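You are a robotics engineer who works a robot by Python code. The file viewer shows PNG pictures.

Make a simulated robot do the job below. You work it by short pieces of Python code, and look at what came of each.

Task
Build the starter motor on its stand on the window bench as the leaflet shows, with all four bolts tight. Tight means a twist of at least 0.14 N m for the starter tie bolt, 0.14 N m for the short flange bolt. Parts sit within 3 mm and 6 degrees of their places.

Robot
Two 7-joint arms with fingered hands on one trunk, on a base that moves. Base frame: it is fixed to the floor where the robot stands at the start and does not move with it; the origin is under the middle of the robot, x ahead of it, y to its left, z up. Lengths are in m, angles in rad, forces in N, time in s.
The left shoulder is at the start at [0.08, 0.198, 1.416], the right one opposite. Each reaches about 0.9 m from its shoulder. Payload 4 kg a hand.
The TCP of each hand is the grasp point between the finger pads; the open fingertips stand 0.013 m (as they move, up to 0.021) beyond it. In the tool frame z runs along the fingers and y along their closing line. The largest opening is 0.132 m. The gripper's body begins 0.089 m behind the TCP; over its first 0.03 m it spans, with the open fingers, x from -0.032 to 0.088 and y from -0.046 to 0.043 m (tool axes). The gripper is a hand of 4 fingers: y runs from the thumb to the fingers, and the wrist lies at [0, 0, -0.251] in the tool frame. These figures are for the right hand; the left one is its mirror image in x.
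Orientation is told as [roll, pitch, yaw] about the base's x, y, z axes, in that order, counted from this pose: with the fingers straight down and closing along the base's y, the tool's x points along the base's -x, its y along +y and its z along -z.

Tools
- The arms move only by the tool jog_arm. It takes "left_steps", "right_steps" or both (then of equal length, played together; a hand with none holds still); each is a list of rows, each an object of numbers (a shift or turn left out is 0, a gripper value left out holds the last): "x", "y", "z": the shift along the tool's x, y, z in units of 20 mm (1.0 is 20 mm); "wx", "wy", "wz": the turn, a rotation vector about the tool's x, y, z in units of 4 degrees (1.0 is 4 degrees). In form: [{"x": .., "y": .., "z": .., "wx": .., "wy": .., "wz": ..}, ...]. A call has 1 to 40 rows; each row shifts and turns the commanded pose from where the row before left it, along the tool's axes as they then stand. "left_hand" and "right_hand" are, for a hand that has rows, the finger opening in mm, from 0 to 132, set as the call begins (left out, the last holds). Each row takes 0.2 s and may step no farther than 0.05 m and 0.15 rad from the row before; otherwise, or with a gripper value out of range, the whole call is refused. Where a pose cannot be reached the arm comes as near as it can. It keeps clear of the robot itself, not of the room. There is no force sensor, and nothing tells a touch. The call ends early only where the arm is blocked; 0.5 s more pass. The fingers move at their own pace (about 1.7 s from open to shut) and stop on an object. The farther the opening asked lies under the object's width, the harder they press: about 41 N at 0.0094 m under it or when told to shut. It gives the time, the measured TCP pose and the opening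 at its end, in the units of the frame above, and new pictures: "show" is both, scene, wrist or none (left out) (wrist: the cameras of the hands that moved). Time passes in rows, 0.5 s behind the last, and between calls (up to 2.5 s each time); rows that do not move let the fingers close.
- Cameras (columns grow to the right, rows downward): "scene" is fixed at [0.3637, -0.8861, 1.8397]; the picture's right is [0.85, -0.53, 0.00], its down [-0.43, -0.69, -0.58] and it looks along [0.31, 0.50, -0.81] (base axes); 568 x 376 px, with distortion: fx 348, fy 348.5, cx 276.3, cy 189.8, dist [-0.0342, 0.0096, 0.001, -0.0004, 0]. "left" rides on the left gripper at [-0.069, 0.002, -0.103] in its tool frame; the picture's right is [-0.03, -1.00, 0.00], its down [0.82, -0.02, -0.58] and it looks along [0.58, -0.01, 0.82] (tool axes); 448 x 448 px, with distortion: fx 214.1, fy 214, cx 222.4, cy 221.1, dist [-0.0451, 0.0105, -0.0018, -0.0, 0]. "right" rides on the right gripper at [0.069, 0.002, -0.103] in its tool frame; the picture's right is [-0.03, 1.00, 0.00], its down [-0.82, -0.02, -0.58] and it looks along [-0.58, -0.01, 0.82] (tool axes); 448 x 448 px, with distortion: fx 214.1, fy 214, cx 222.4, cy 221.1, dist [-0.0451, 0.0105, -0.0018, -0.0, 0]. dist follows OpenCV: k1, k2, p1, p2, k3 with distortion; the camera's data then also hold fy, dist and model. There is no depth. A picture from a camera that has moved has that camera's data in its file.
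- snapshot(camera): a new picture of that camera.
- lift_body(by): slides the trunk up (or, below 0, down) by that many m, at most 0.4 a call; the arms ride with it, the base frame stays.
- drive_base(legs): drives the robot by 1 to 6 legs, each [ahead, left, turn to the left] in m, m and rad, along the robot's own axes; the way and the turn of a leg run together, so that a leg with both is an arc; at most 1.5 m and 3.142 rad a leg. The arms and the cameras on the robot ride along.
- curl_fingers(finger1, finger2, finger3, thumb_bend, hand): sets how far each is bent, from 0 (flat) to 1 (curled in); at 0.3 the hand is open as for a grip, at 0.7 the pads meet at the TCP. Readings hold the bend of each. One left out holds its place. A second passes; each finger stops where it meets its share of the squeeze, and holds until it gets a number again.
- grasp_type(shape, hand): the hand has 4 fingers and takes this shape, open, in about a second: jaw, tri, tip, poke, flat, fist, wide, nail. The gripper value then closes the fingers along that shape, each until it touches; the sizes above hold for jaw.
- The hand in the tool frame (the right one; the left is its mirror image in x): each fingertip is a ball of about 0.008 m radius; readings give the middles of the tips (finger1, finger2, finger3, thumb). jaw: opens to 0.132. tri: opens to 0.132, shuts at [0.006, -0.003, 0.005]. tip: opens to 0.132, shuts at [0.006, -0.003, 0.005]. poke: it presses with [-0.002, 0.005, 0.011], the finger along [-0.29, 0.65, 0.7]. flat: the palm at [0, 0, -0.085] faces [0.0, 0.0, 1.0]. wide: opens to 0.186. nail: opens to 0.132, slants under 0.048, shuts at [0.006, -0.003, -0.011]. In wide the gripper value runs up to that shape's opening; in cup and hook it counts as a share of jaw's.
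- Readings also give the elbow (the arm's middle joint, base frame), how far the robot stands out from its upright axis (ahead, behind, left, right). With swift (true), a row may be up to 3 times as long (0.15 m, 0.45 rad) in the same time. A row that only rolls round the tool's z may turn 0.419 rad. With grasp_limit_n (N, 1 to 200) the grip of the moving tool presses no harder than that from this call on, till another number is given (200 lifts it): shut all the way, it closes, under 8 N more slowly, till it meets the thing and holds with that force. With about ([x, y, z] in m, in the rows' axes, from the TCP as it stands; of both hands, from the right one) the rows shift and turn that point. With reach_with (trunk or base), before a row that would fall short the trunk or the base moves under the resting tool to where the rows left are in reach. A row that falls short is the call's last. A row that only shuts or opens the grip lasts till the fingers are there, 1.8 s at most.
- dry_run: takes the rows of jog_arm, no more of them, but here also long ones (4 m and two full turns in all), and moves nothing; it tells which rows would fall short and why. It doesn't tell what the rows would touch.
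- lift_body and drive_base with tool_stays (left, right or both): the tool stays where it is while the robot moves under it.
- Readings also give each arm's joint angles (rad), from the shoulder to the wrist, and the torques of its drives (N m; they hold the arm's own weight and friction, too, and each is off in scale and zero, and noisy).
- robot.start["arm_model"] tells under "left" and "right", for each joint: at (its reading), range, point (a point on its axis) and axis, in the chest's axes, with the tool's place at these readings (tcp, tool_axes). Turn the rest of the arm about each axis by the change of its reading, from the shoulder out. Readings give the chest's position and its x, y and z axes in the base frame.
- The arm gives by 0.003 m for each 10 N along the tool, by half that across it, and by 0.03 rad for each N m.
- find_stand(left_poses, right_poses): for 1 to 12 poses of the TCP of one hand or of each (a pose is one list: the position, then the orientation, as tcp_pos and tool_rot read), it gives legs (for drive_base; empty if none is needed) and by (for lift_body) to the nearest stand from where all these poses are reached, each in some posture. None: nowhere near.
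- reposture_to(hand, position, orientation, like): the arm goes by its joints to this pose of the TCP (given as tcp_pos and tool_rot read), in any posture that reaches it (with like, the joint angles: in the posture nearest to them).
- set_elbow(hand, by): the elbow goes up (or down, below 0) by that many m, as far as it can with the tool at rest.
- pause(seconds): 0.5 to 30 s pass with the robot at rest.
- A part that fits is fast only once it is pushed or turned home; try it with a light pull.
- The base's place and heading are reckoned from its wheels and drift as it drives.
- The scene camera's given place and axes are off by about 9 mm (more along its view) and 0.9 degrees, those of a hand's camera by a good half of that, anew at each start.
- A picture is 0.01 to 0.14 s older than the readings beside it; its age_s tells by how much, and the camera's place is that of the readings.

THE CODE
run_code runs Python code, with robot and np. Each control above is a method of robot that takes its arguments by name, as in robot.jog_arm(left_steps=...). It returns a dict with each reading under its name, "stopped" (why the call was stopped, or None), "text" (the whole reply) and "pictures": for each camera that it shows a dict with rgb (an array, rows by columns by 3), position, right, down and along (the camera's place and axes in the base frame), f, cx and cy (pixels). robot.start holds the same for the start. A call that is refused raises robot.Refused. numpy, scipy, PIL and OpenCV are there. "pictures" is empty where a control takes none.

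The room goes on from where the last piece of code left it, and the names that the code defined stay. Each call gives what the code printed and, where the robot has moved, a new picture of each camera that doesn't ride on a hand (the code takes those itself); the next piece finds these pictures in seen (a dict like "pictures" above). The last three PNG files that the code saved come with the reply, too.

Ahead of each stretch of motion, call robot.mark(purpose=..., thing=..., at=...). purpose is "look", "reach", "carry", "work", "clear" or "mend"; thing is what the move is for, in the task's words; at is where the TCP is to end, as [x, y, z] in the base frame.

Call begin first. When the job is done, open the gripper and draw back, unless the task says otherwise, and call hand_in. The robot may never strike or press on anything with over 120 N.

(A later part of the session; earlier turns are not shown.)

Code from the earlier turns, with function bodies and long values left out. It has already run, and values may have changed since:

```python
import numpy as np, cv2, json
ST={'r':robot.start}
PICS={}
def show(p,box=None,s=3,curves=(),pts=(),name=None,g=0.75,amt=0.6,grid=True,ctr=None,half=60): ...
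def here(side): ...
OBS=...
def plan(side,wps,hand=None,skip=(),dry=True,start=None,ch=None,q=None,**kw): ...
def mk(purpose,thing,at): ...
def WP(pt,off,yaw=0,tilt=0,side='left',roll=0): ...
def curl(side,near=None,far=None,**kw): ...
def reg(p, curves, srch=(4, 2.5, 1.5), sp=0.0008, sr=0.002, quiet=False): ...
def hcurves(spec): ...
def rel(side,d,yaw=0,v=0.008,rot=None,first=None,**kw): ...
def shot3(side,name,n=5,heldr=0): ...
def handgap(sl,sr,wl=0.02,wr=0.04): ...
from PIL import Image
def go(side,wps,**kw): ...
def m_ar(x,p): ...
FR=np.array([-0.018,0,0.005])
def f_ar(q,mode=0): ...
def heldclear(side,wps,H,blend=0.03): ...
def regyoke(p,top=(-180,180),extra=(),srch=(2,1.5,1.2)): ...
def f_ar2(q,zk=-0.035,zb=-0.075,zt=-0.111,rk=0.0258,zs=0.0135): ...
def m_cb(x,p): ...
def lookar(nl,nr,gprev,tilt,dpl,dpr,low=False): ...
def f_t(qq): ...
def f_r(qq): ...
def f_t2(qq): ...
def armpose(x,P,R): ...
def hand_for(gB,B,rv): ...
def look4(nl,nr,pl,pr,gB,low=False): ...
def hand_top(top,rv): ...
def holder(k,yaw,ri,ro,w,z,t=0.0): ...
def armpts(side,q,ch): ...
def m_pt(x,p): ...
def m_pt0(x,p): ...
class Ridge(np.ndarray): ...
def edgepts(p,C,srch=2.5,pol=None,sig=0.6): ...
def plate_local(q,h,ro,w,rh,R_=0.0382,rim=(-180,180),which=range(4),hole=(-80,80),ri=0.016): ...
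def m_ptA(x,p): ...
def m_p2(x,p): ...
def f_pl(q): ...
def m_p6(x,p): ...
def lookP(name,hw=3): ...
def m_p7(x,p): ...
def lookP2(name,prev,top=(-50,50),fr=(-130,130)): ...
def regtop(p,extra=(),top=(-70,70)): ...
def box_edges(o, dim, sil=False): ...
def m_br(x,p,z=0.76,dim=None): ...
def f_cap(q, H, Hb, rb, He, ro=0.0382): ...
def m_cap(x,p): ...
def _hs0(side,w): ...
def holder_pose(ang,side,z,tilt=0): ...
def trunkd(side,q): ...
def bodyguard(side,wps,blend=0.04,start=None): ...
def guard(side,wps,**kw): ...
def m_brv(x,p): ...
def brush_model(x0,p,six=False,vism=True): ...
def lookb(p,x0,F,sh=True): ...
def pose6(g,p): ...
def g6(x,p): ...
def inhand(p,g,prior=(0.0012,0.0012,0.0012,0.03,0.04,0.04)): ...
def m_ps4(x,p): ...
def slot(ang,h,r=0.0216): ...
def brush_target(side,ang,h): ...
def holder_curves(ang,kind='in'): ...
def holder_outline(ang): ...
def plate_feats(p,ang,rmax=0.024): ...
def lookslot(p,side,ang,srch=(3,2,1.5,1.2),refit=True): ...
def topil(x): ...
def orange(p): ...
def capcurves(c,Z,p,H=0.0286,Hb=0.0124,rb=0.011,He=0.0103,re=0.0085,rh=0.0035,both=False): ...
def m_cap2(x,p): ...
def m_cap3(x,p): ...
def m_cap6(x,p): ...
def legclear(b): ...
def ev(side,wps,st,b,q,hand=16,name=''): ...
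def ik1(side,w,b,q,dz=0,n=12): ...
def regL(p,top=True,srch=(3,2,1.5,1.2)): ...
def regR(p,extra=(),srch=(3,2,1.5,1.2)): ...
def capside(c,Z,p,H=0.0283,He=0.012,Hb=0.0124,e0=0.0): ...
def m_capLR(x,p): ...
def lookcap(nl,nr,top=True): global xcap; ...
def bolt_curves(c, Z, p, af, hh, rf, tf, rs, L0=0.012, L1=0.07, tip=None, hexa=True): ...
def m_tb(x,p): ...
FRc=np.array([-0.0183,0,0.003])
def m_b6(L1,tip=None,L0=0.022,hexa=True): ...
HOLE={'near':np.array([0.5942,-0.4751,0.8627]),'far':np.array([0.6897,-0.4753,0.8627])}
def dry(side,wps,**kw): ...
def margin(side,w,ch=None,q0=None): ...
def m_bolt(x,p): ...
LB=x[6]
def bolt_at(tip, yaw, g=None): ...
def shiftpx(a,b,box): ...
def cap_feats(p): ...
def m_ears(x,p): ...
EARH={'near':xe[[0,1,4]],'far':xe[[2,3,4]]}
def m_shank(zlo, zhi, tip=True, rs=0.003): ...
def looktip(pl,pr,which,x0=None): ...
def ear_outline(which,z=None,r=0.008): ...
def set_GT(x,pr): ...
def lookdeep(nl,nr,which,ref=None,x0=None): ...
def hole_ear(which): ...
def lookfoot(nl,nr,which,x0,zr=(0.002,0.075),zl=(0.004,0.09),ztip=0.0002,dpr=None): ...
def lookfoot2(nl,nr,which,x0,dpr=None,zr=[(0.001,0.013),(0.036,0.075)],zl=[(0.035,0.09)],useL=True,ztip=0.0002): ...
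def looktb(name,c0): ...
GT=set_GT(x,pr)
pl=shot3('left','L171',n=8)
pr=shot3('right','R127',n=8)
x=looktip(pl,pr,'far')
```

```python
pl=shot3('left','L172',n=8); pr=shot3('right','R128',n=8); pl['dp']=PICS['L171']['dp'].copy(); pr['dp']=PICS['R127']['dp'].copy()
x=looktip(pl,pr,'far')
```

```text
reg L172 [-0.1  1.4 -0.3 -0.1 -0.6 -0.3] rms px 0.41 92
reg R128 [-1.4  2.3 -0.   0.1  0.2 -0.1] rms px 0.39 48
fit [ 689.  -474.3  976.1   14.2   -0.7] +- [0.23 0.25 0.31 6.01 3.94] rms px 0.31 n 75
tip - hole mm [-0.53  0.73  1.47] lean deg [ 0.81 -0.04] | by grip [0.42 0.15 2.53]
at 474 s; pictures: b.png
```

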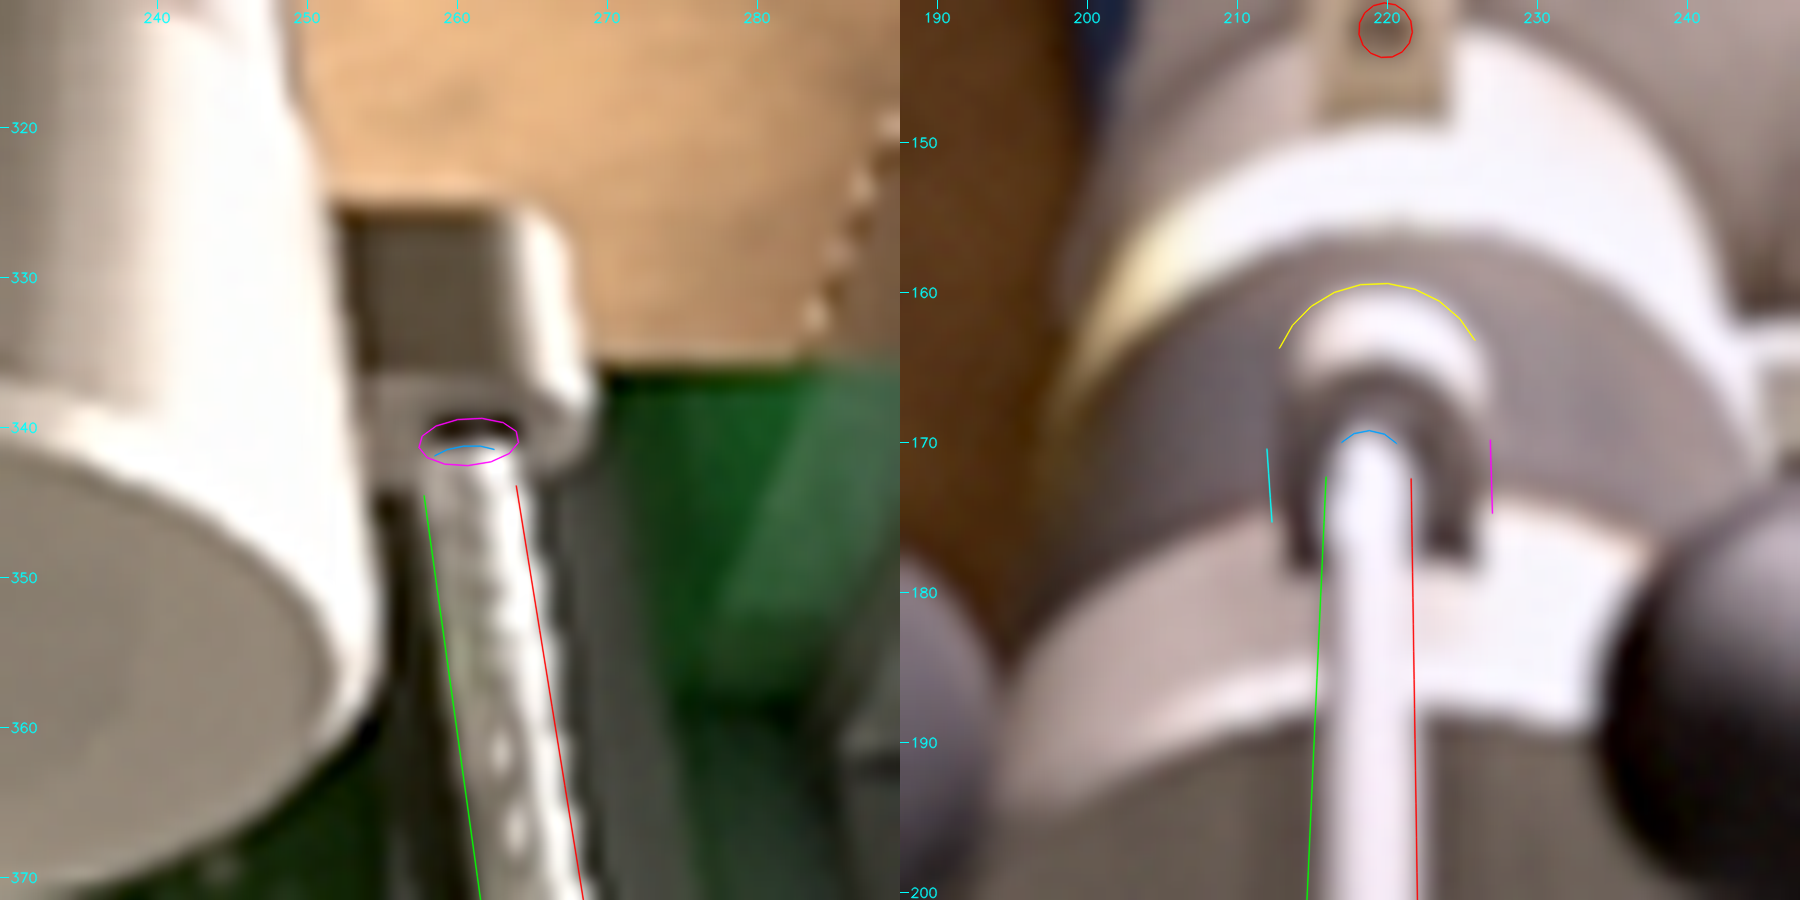

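```python
print(ST['r']['right_joint torques'] if 'right_joint torques' in ST['r'] else [k for k in ST['r'] if 'right' in k])
r=rel('right',[0.0002,-0.0005,-0.008],first=[0.0002,-0.0005,-0.001],v=0.002)
print({k:v for k,v in r.items() if 'torq' in k})
```

```text
[0.11, 13.72, 12.23, 6.24, 0.07, -0.09, 0.09]
right 7 rows; at [ 0.7099 -0.4761  1.0886] err mm [ 2.7 -2.1 -0.9] deg [-0.01 -0.01 -0.03] grip 0.0212 q [-0.314, -0.052, 1.487, 0.469, 2.19, 2.445, -1.717] t 475.7
{'left_joint torques': [0.07, 16.36, 13.27, 4.4, 0.01, -0.08, 0.12], 'right_joint torques': [-0.54, 13.6, 12.37, 6.18, 0.02, -0.03, 0.07]}
at 476 s; pictures: scene
```

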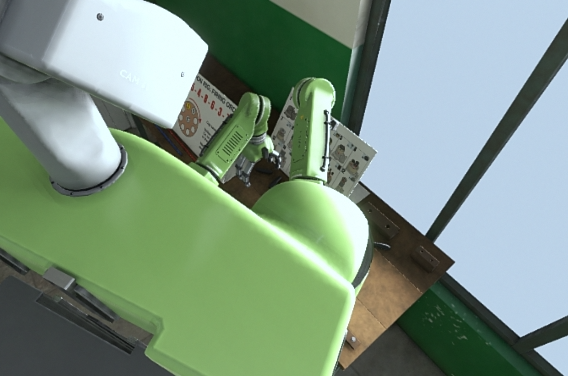

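```python
pl=shot3('left','L173',n=8); pr=shot3('right','R129',n=8); pl['dp']=PICS['L172']['dp'].copy(); pr['dp']=PICS['R128']['dp'].copy()
cl=regL(pl,top=False); cr=ear_outline('far')+hcurves(['e+','s+']); reg(pr,cr,srch=(2.5,1.5,1.2),sp=np.array([0.002,0.002,0.0007]),sr=0.001)
xb=pose6(GT,pr); print((xb[:3]-EARH['far']-[0,0,LB])*1000, pr['tips'][1:3])
Image.fromarray(np.hstack([show(pl,ctr=EARH['far'],half=30,s=15,curves=cap_feats(pl)),show(pr,ctr=EARH['far']+[0,0,0.07],half=112,s=4,curves=cr)[:900,:] if False else show(pr,ctr=EARH['far']+[0,0,0.08],half=75,s=6,curves=cr+bolt_curves(xb,pr) if False else cr)])).save('b.png')
```

```text
reg L173 [-0.   1.4 -0.1 -0.3 -0.5 -0.2] rms px 0.41 92
reg R129 [-2.1  1.   0.   0.   0.2 -0. ] rms px 0.32 50
[ 2.0552 -0.5542 -6.3394] [[-0.0176  0.0097  0.0038]
 [-0.0181 -0.0087  0.0041]]
at 476 s; pictures: b.png
```

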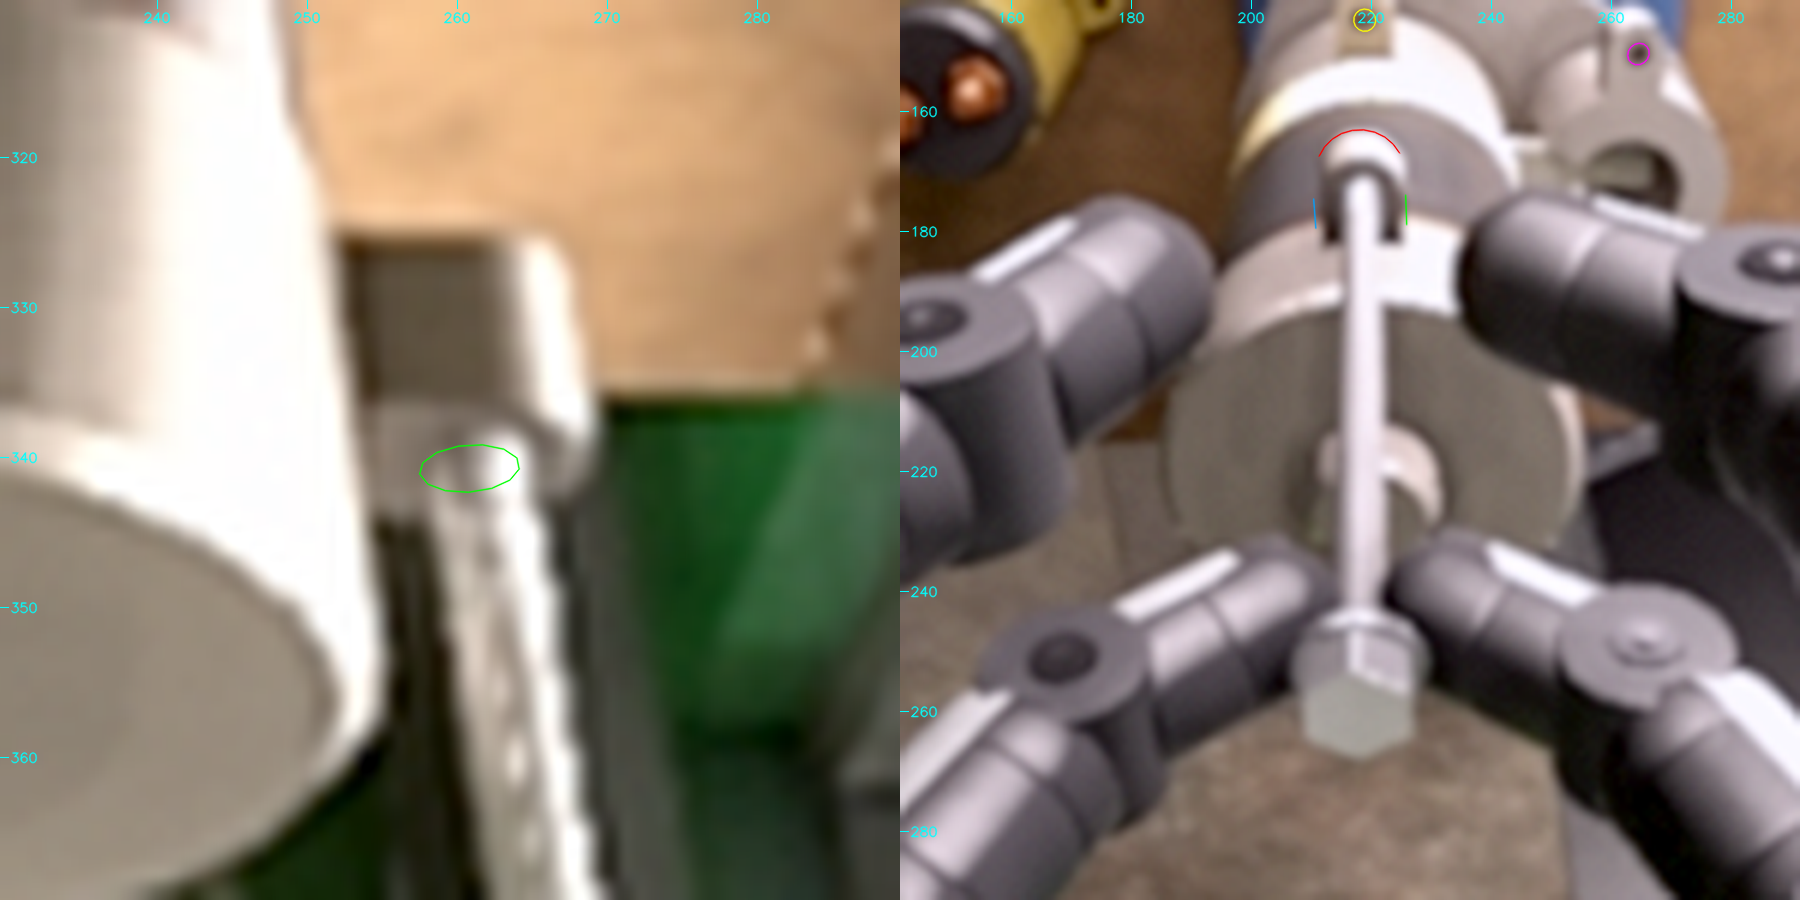

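```python
Image.fromarray(np.hstack([show(PICS[n],box=(179,200,259,280),s=8) for n in ('R127','R128','R129')])).save('b.png')
Image.fromarray(np.hstack([show(PICS[n],box=(230,320,290,448),s=7) for n in ('L171','L172','L173')])).save('a.png')
```

```text
at 476 s; pictures: b.png, a.png
```

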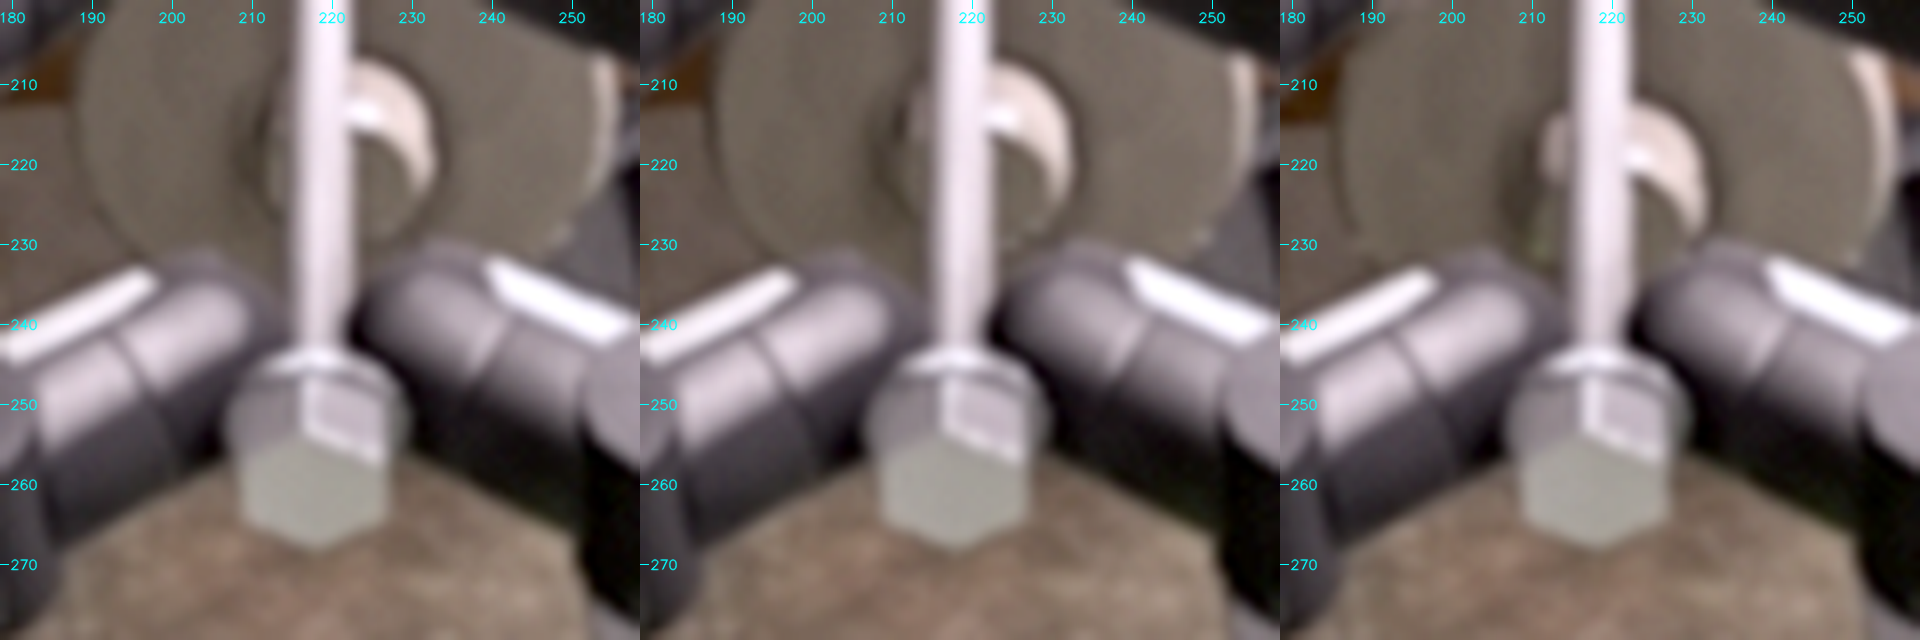

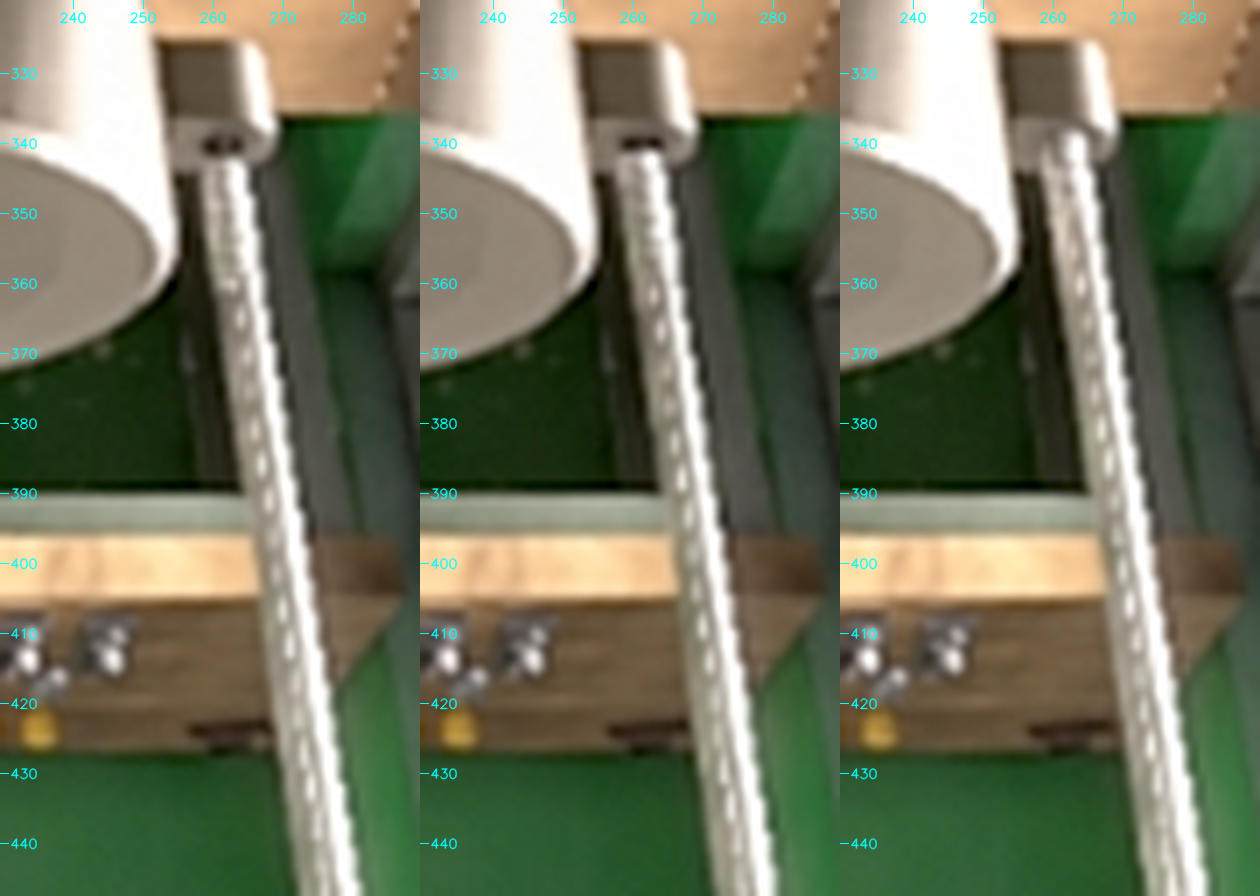

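```python
P,R=here('right'); 
for dz in (0.03,0.06,0.1): print(margin('right',(P-[0,0,dz],R)))
plan('right',[(P+[-0.001,0.0003,-0.1],R)],hand=36,skip=('motor',),v=0.01)
r=rel('right',[-0.001,0.0004,-0.086],first=[-0.001,0.0003,-0.02],v=0.008)
print({k:v for k,v in r.items() if 'torq' in k})
```

```text
(np.float64(0.395), array([-0.31, -0.03,  1.26,  0.68,  2.18,  2.47, -1.73]), np.float64(0.0))
(np.float64(0.486), array([-0.31, -0.04,  1.17,  0.73,  2.24,  2.38, -1.67]), np.float64(0.0))
(np.float64(0.565), array([-0.31,  0.  ,  0.97,  0.85,  2.3 ,  2.3 , -1.61]), np.float64(0.0))
right 13 rows; every row is in reach | close: {('hand', 'ear2'): (0.011, 10)} of 11 | ik 0.0002 [-0.32 -0.06  1.2   0.6   2.39  2.16 -1.52]
right 13 rows; at [ 0.7087 -0.4752  1.0027] err mm [ 1.7 -0.8  0. ] deg [-0.04  0.03 -0.03] grip 0.0212 q [-0.318, -0.07, 1.239, 0.599, 2.353, 2.208, -1.552] t 478.6
{'left_joint torques': [-0.07, 15.89, 13.72, 4.52, -0.05, -0.07, 0.06], 'right_joint torques': [-0.28, 12.49, 12.81, 6.46, 0.07, -0.08, 0.08]}
at 479 s; pictures: scene
```

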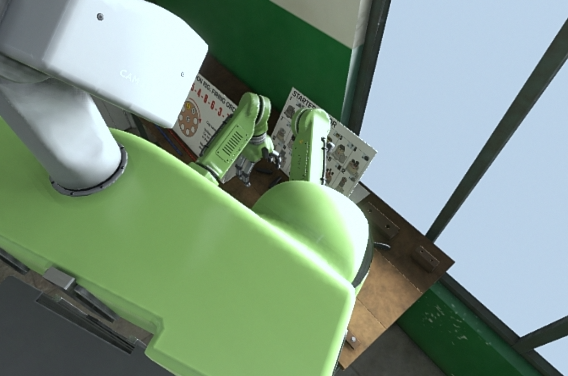

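```python
x,pl,pr=lookdeep('L174','R130','far')
```

```text
reg L174 [-0.1  1.2 -0.3 -0.1 -0.6 -0.4] rms px 0.37 94
reg R130 [-1.7  1.6  0.1  0.   0.1 -0.1] rms px 0.33 23
fit [ 689.5 -474.8  882.3   16.    -6.3] +- [ 0.29  0.32  0.63  6.46 10.96] rms px 0.36 n 60
tip - hole mm [-0.21  0.47 19.64] aim [-0.53  0.59] at ear [ 1.36 -0.39] lean deg [ 0.92 -0.36] | head by grip [ 1.31  0.94 38.54]
at 479 s; pictures: b.png
```

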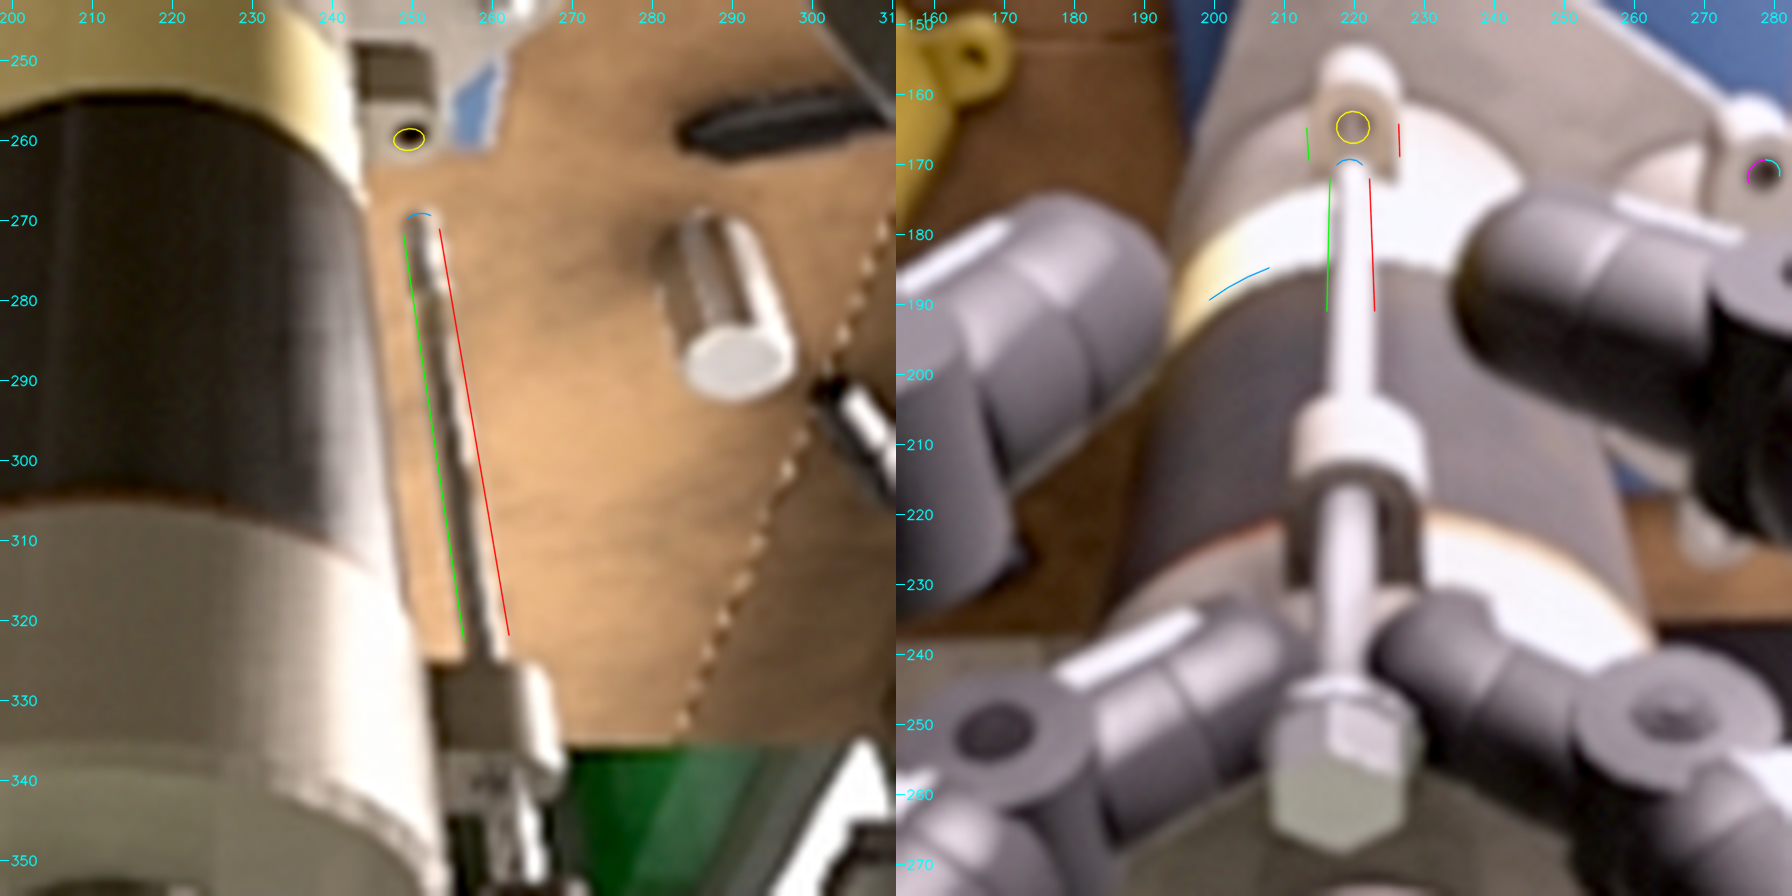

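```python
r=rel('right',[-0.0002,0.0,-0.0145],v=0.005)
print({k:v for k,v in r.items() if 'torq' in k})
```

```text
right 5 rows; at [ 0.7073 -0.4761  0.9889] err mm [ 0.3 -2.8  0.6] deg [ 0.02 -0.08 -0.01] grip 0.0212 q [-0.316, -0.072, 1.203, 0.614, 2.377, 2.168, -1.527] t 479.9
{'left_joint torques': [-0.02, 15.8, 13.35, 4.64, -0.05, -0.08, 0.09], 'right_joint torques': [-0.29, 13.32, 12.33, 5.96, 0.04, -0.05, 0.09]}
at 480 s; pictures: scene
```

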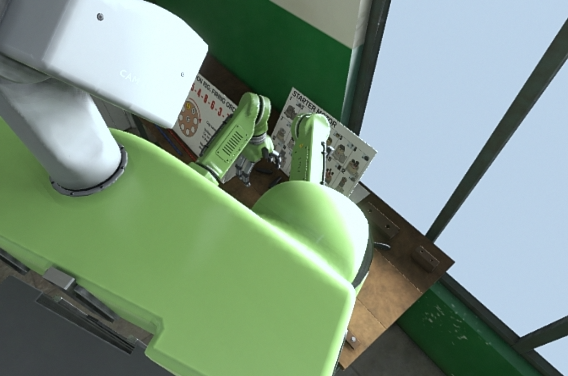

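```python
x,pl,pr=lookdeep('L175','R131','far','R130'); print(pr['tips'][1:3])
```

```text
reg L175 [-0.2  1.3 -0.1 -0.2 -0.3 -0.3] rms px 0.37 94
reg R131 [-1.1  1.6  0.1  0.   0.  -0.1] rms px 0.42 16
fit [ 689.  -474.9  867.8   10.2   -8.7] +- [0.31 0.31 0.72 5.37 8.  ] rms px 0.38 n 75
tip - hole mm [-0.65  0.43  5.12] aim [-0.71  0.47] at ear [ 0.56 -0.76] lean deg [ 0.58 -0.5 ] | head by grip [ 0.42 -0.15 24.7 ]
[[-0.0176  0.0097  0.0038]
 [-0.0181 -0.0087  0.0041]]
at 480 s; pictures: b.png
```

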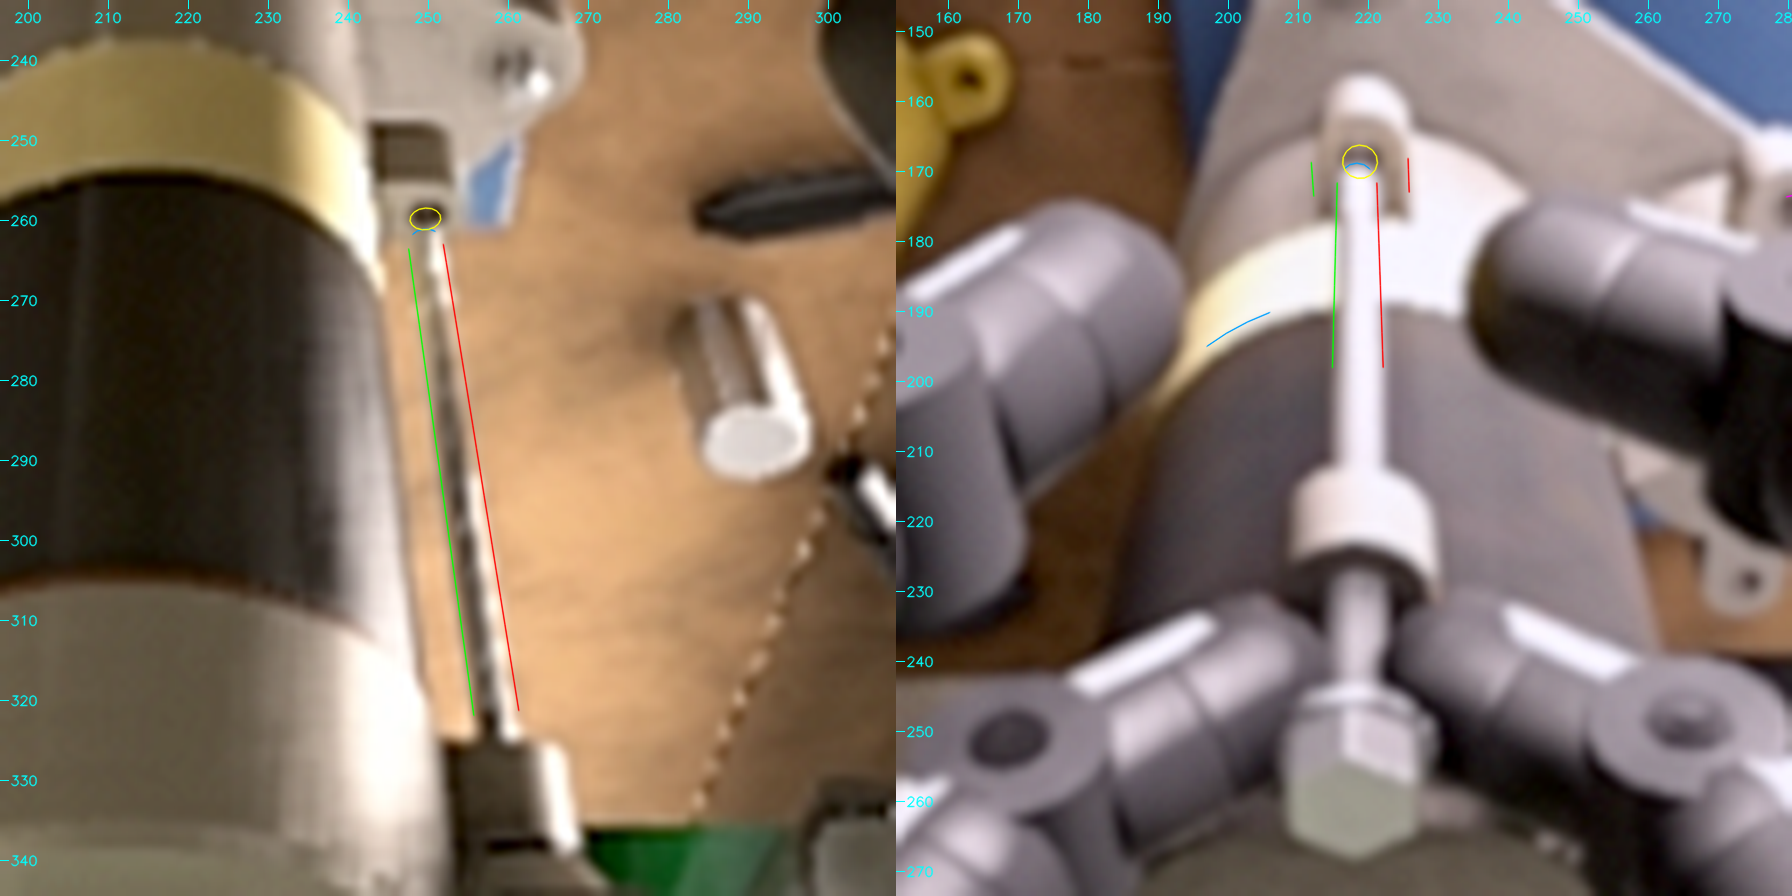

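```python
r=rel('right',[0,0,-0.002],v=0.003)
mk('clear','starter tie bolt',here('right')[0])
r=curl('right',far=0.62)
```

```text
right 3 rows; at [ 0.7075 -0.4763  0.9872] err mm [ 1.1 -1.9  0.3] deg [-0.   -0.    0.07] grip 0.0212 q [-0.318, -0.07, 1.197, 0.614, 2.381, 2.162, -1.522] t 480.5
right tips [[0.0173, 0.0175, 0.0043], [-0.0178, 0.0155, 0.004], [-0.0176, -0.014, 0.004], [0.018, -0.019, 0.0055]] bend [0.64, 0.66, 0.67, 0.64] shape fingers grip 0.0212 t 481.8
at 482 s; pictures: scene
```

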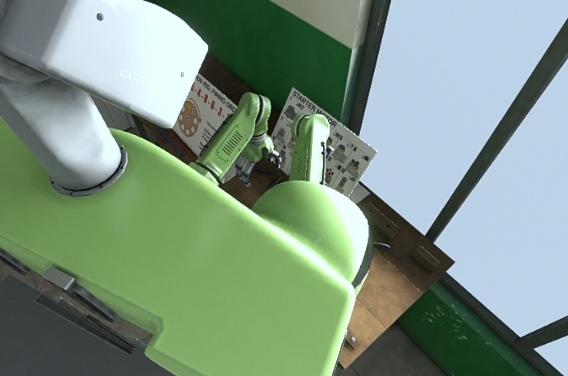

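```python
pl=shot3('left','L176',n=8); pr=shot3('right','R132',n=8); pl['dp']=PICS['L175']['dp'].copy(); pr['dp']=PICS['R131']['dp'].copy()
hh=hcurves(['e+'])
Image.fromarray(np.hstack([show(pl,ctr=HOLE['far']+[0,0,0.07],half=64,s=7,curves=hh),show(pr,ctr=HOLE['far']+[0,0,0.08],half=64,s=7,curves=hh)])).save('b.png')
Image.fromarray(np.hstack([show(pl,ctr=HOLE['far']+[0,0,0.008],half=20,s=20,curves=hh),show(pr,ctr=HOLE['far']+[0,0,0.008],half=20,s=20,curves=hh)])).save('a.png')
```

```text
at 482 s; pictures: b.png, a.png
```

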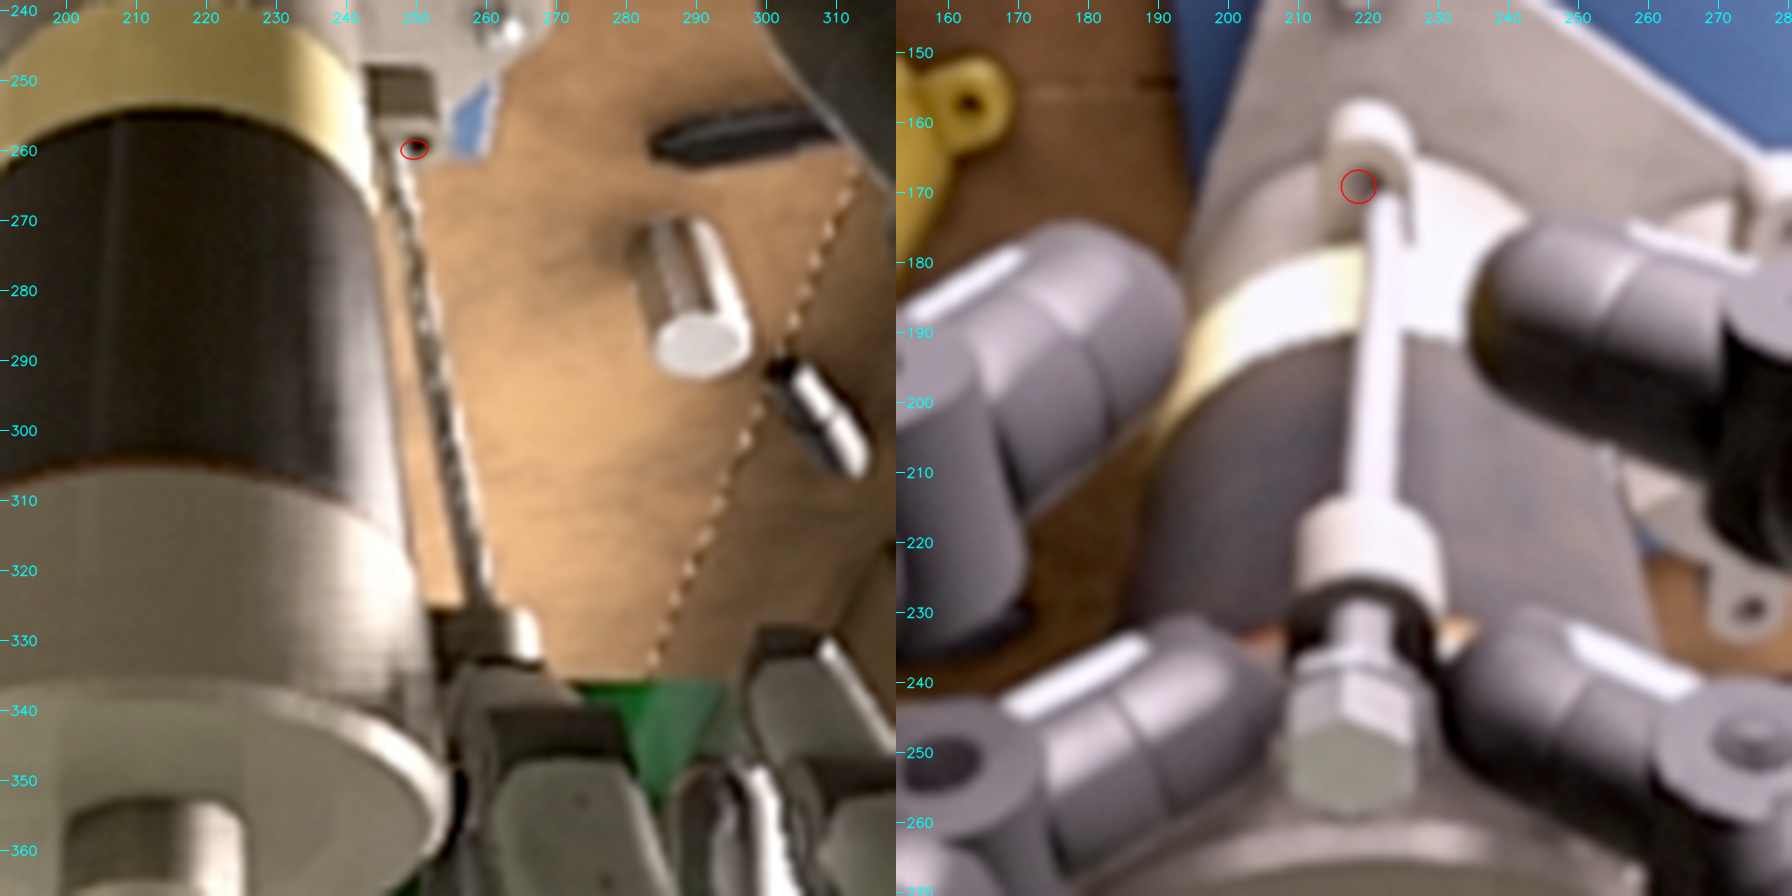

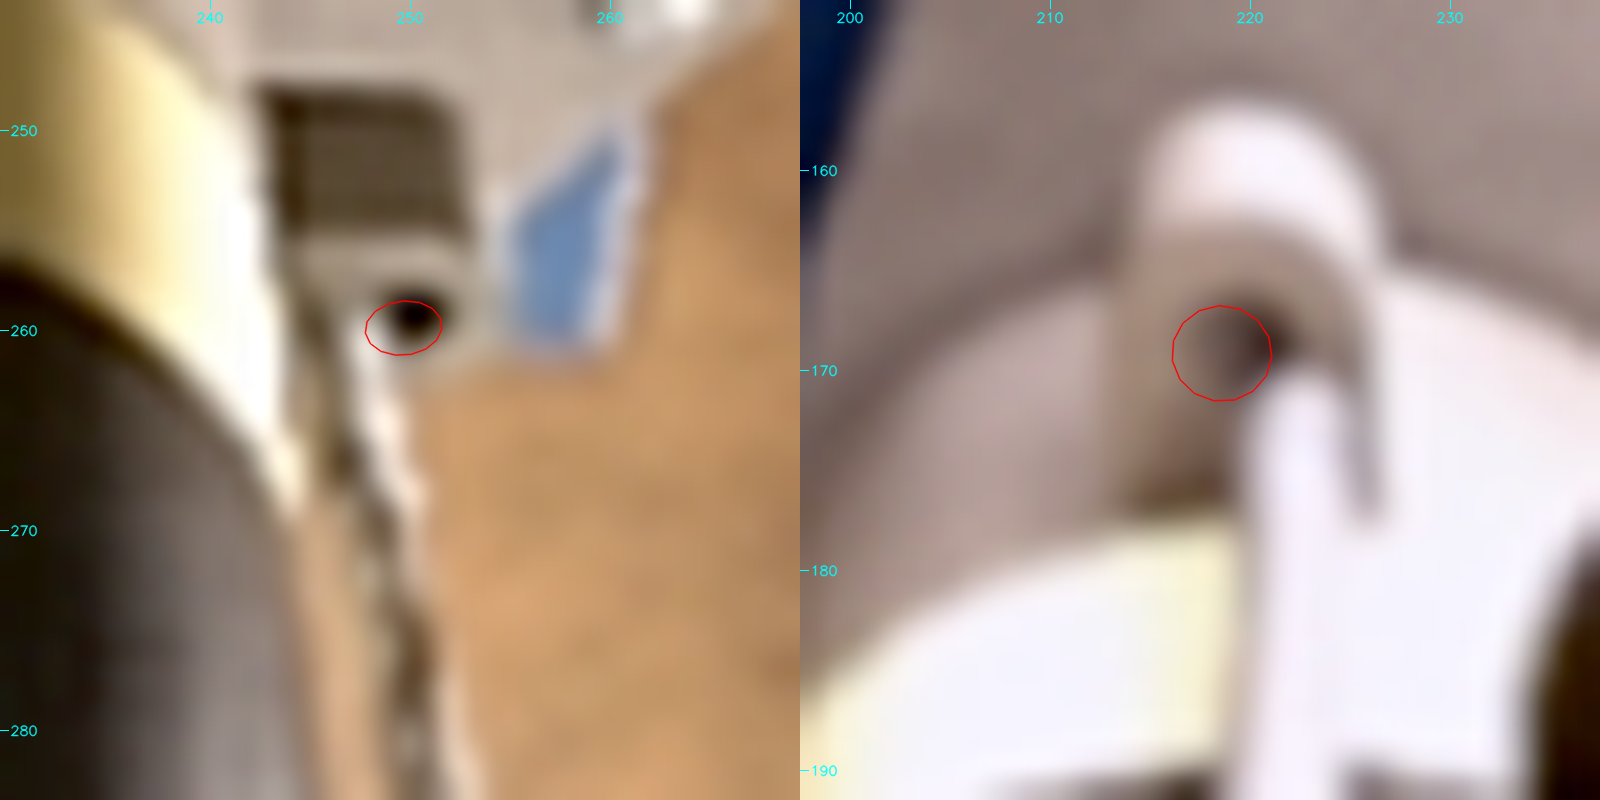

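```python
x0=np.r_[HOLE['far']+[-0.0045,-0.0035,0],0.045,0.035]
x,pl,pr=lookfoot('L177','R133','far',x0,dpr=PICS['R131']['dp']); XS=x.copy(); print(FRc, FR)
print(OBS.keys())
```

```text
reg R133 [ 0.3  2.8 -0.   0.1  0.  -0. ] rms px 0.21 18
fit [ 683.6 -477.9  862.7   71.4   22.7] +- [0.46 0.38 0.2  7.33 7.56] rms px 0.48 n 71
tip - hole mm [-6.11 -2.6   0.  ] shank - pinch middle [ 1.87 -0.88  0.  ] pinch z 0.9831 tips [[-0.0178, 0.0155, 0.004], [-0.0176, -0.014, 0.004]]
[-0.0183  0.      0.003 ] [-0.018  0.     0.005]
dict_keys(['leaflet', 'card', 'wall', 'motor', 'boss', 'solenoid', 'plunger', 'rig', 'bench', 'comm', 'wrench', 'whandle', 'ear2', 'hear1', 'ear1b', 'bolt1'])
at 482 s; pictures: b.png
```

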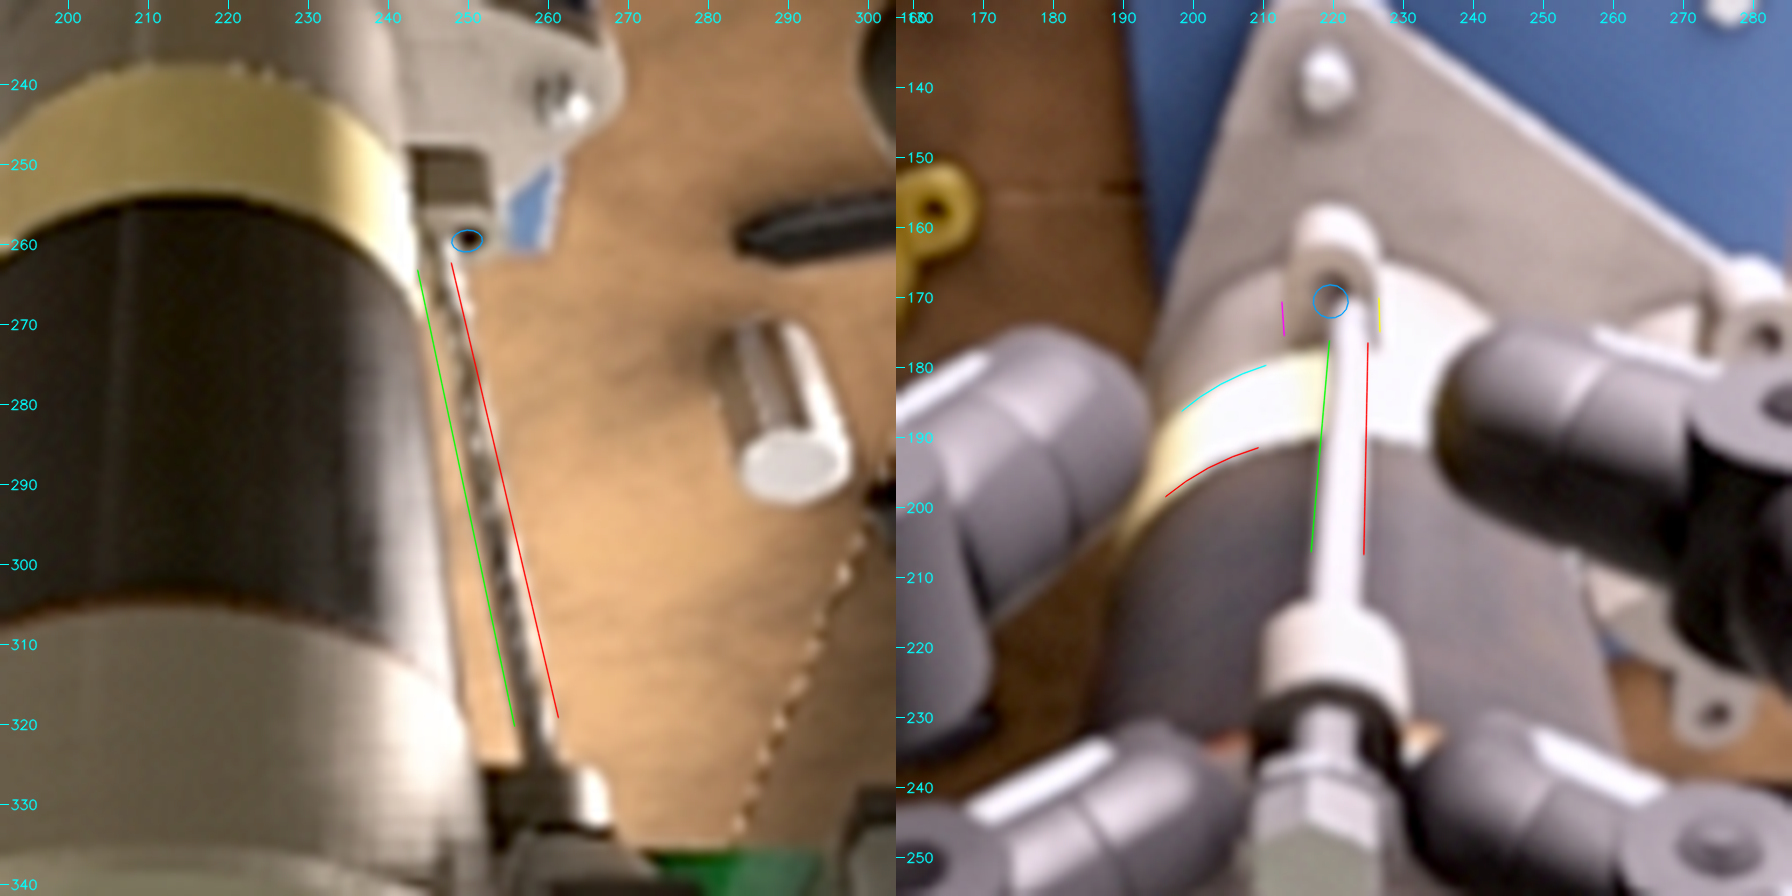

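```python
print(OBS['bolt1'],OBS['ear2'],OBS['hear1'],OBS['ear1b'])
P,R=here('right'); print(P+R@FRc)
wps=[WP([0.700,-0.4755,0.980],FRc,180,6,'right'),WP([0.702,-0.476,0.945],FRc,180,20,'right'),WP([0.6895,-0.477,0.893],FRc,180,20,'right')]
for w in wps: print(margin('right',w))
plan('right',wps,hand=36,v=0.02,blend=0.015)
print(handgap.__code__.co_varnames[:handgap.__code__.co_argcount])
```

```text
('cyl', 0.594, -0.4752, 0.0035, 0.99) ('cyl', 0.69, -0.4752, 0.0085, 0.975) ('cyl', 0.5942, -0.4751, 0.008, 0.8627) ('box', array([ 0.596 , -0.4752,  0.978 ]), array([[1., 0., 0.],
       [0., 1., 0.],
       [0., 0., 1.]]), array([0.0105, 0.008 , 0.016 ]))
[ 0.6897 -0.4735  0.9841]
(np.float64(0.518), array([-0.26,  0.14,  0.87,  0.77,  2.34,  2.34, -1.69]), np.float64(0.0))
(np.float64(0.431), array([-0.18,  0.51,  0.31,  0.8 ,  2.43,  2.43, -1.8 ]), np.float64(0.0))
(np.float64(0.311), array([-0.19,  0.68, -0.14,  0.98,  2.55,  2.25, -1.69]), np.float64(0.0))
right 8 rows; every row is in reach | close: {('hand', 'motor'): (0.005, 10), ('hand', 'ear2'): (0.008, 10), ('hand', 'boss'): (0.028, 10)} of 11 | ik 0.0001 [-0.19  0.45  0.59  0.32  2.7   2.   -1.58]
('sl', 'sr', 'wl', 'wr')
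at 482 s; pictures: scene
```

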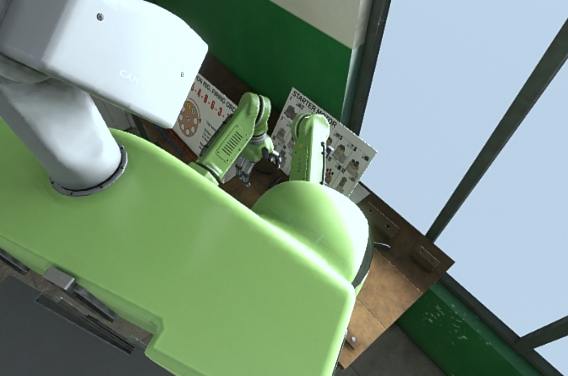

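```python
mk('mend','starter tie bolt',wps[-1][0])
r=go('right',wps,hand=36,v=0.018,blend=0.015,pre=1)
```

```text
right 8 rows; at [ 0.7078 -0.4792  0.889 ] err mm [ 0.1 -2.2 -0.5] deg [-0.06  0.15  0.4 ] grip 0.0365 q [-0.192, 0.415, 0.627, 0.346, 2.669, 2.047, -1.6] t 484.4
at 484 s; pictures: scene
```

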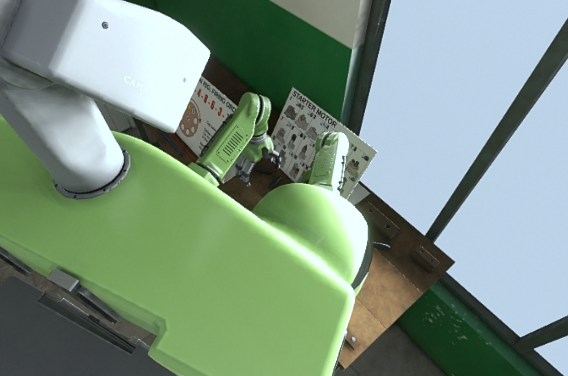

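```python
x,pl,pr=lookfoot('L178','R134','far',XS,zr=[(0.001,0.07)],zl=[(0.004,0.02),(0.06,0.09)])
```

```text
reg R134 [-0.9  1.6  0.1 -0.   0.  -0.1] rms px 0.34 31
fit [ 684.2 -478.4  862.7   61.9   26.4] +- [ 0.54  0.25  0.2   8.09 10.31] rms px 0.37 n 36
tip - hole mm [-5.52 -3.08  0.  ] shank - pinch middle [-2.96 -0.3   0.  ] pinch z 0.8902 tips [[-0.0172, 0.0256, 0.0052], [-0.0178, -0.0261, 0.0053]]
at 484 s; pictures: b.png
```

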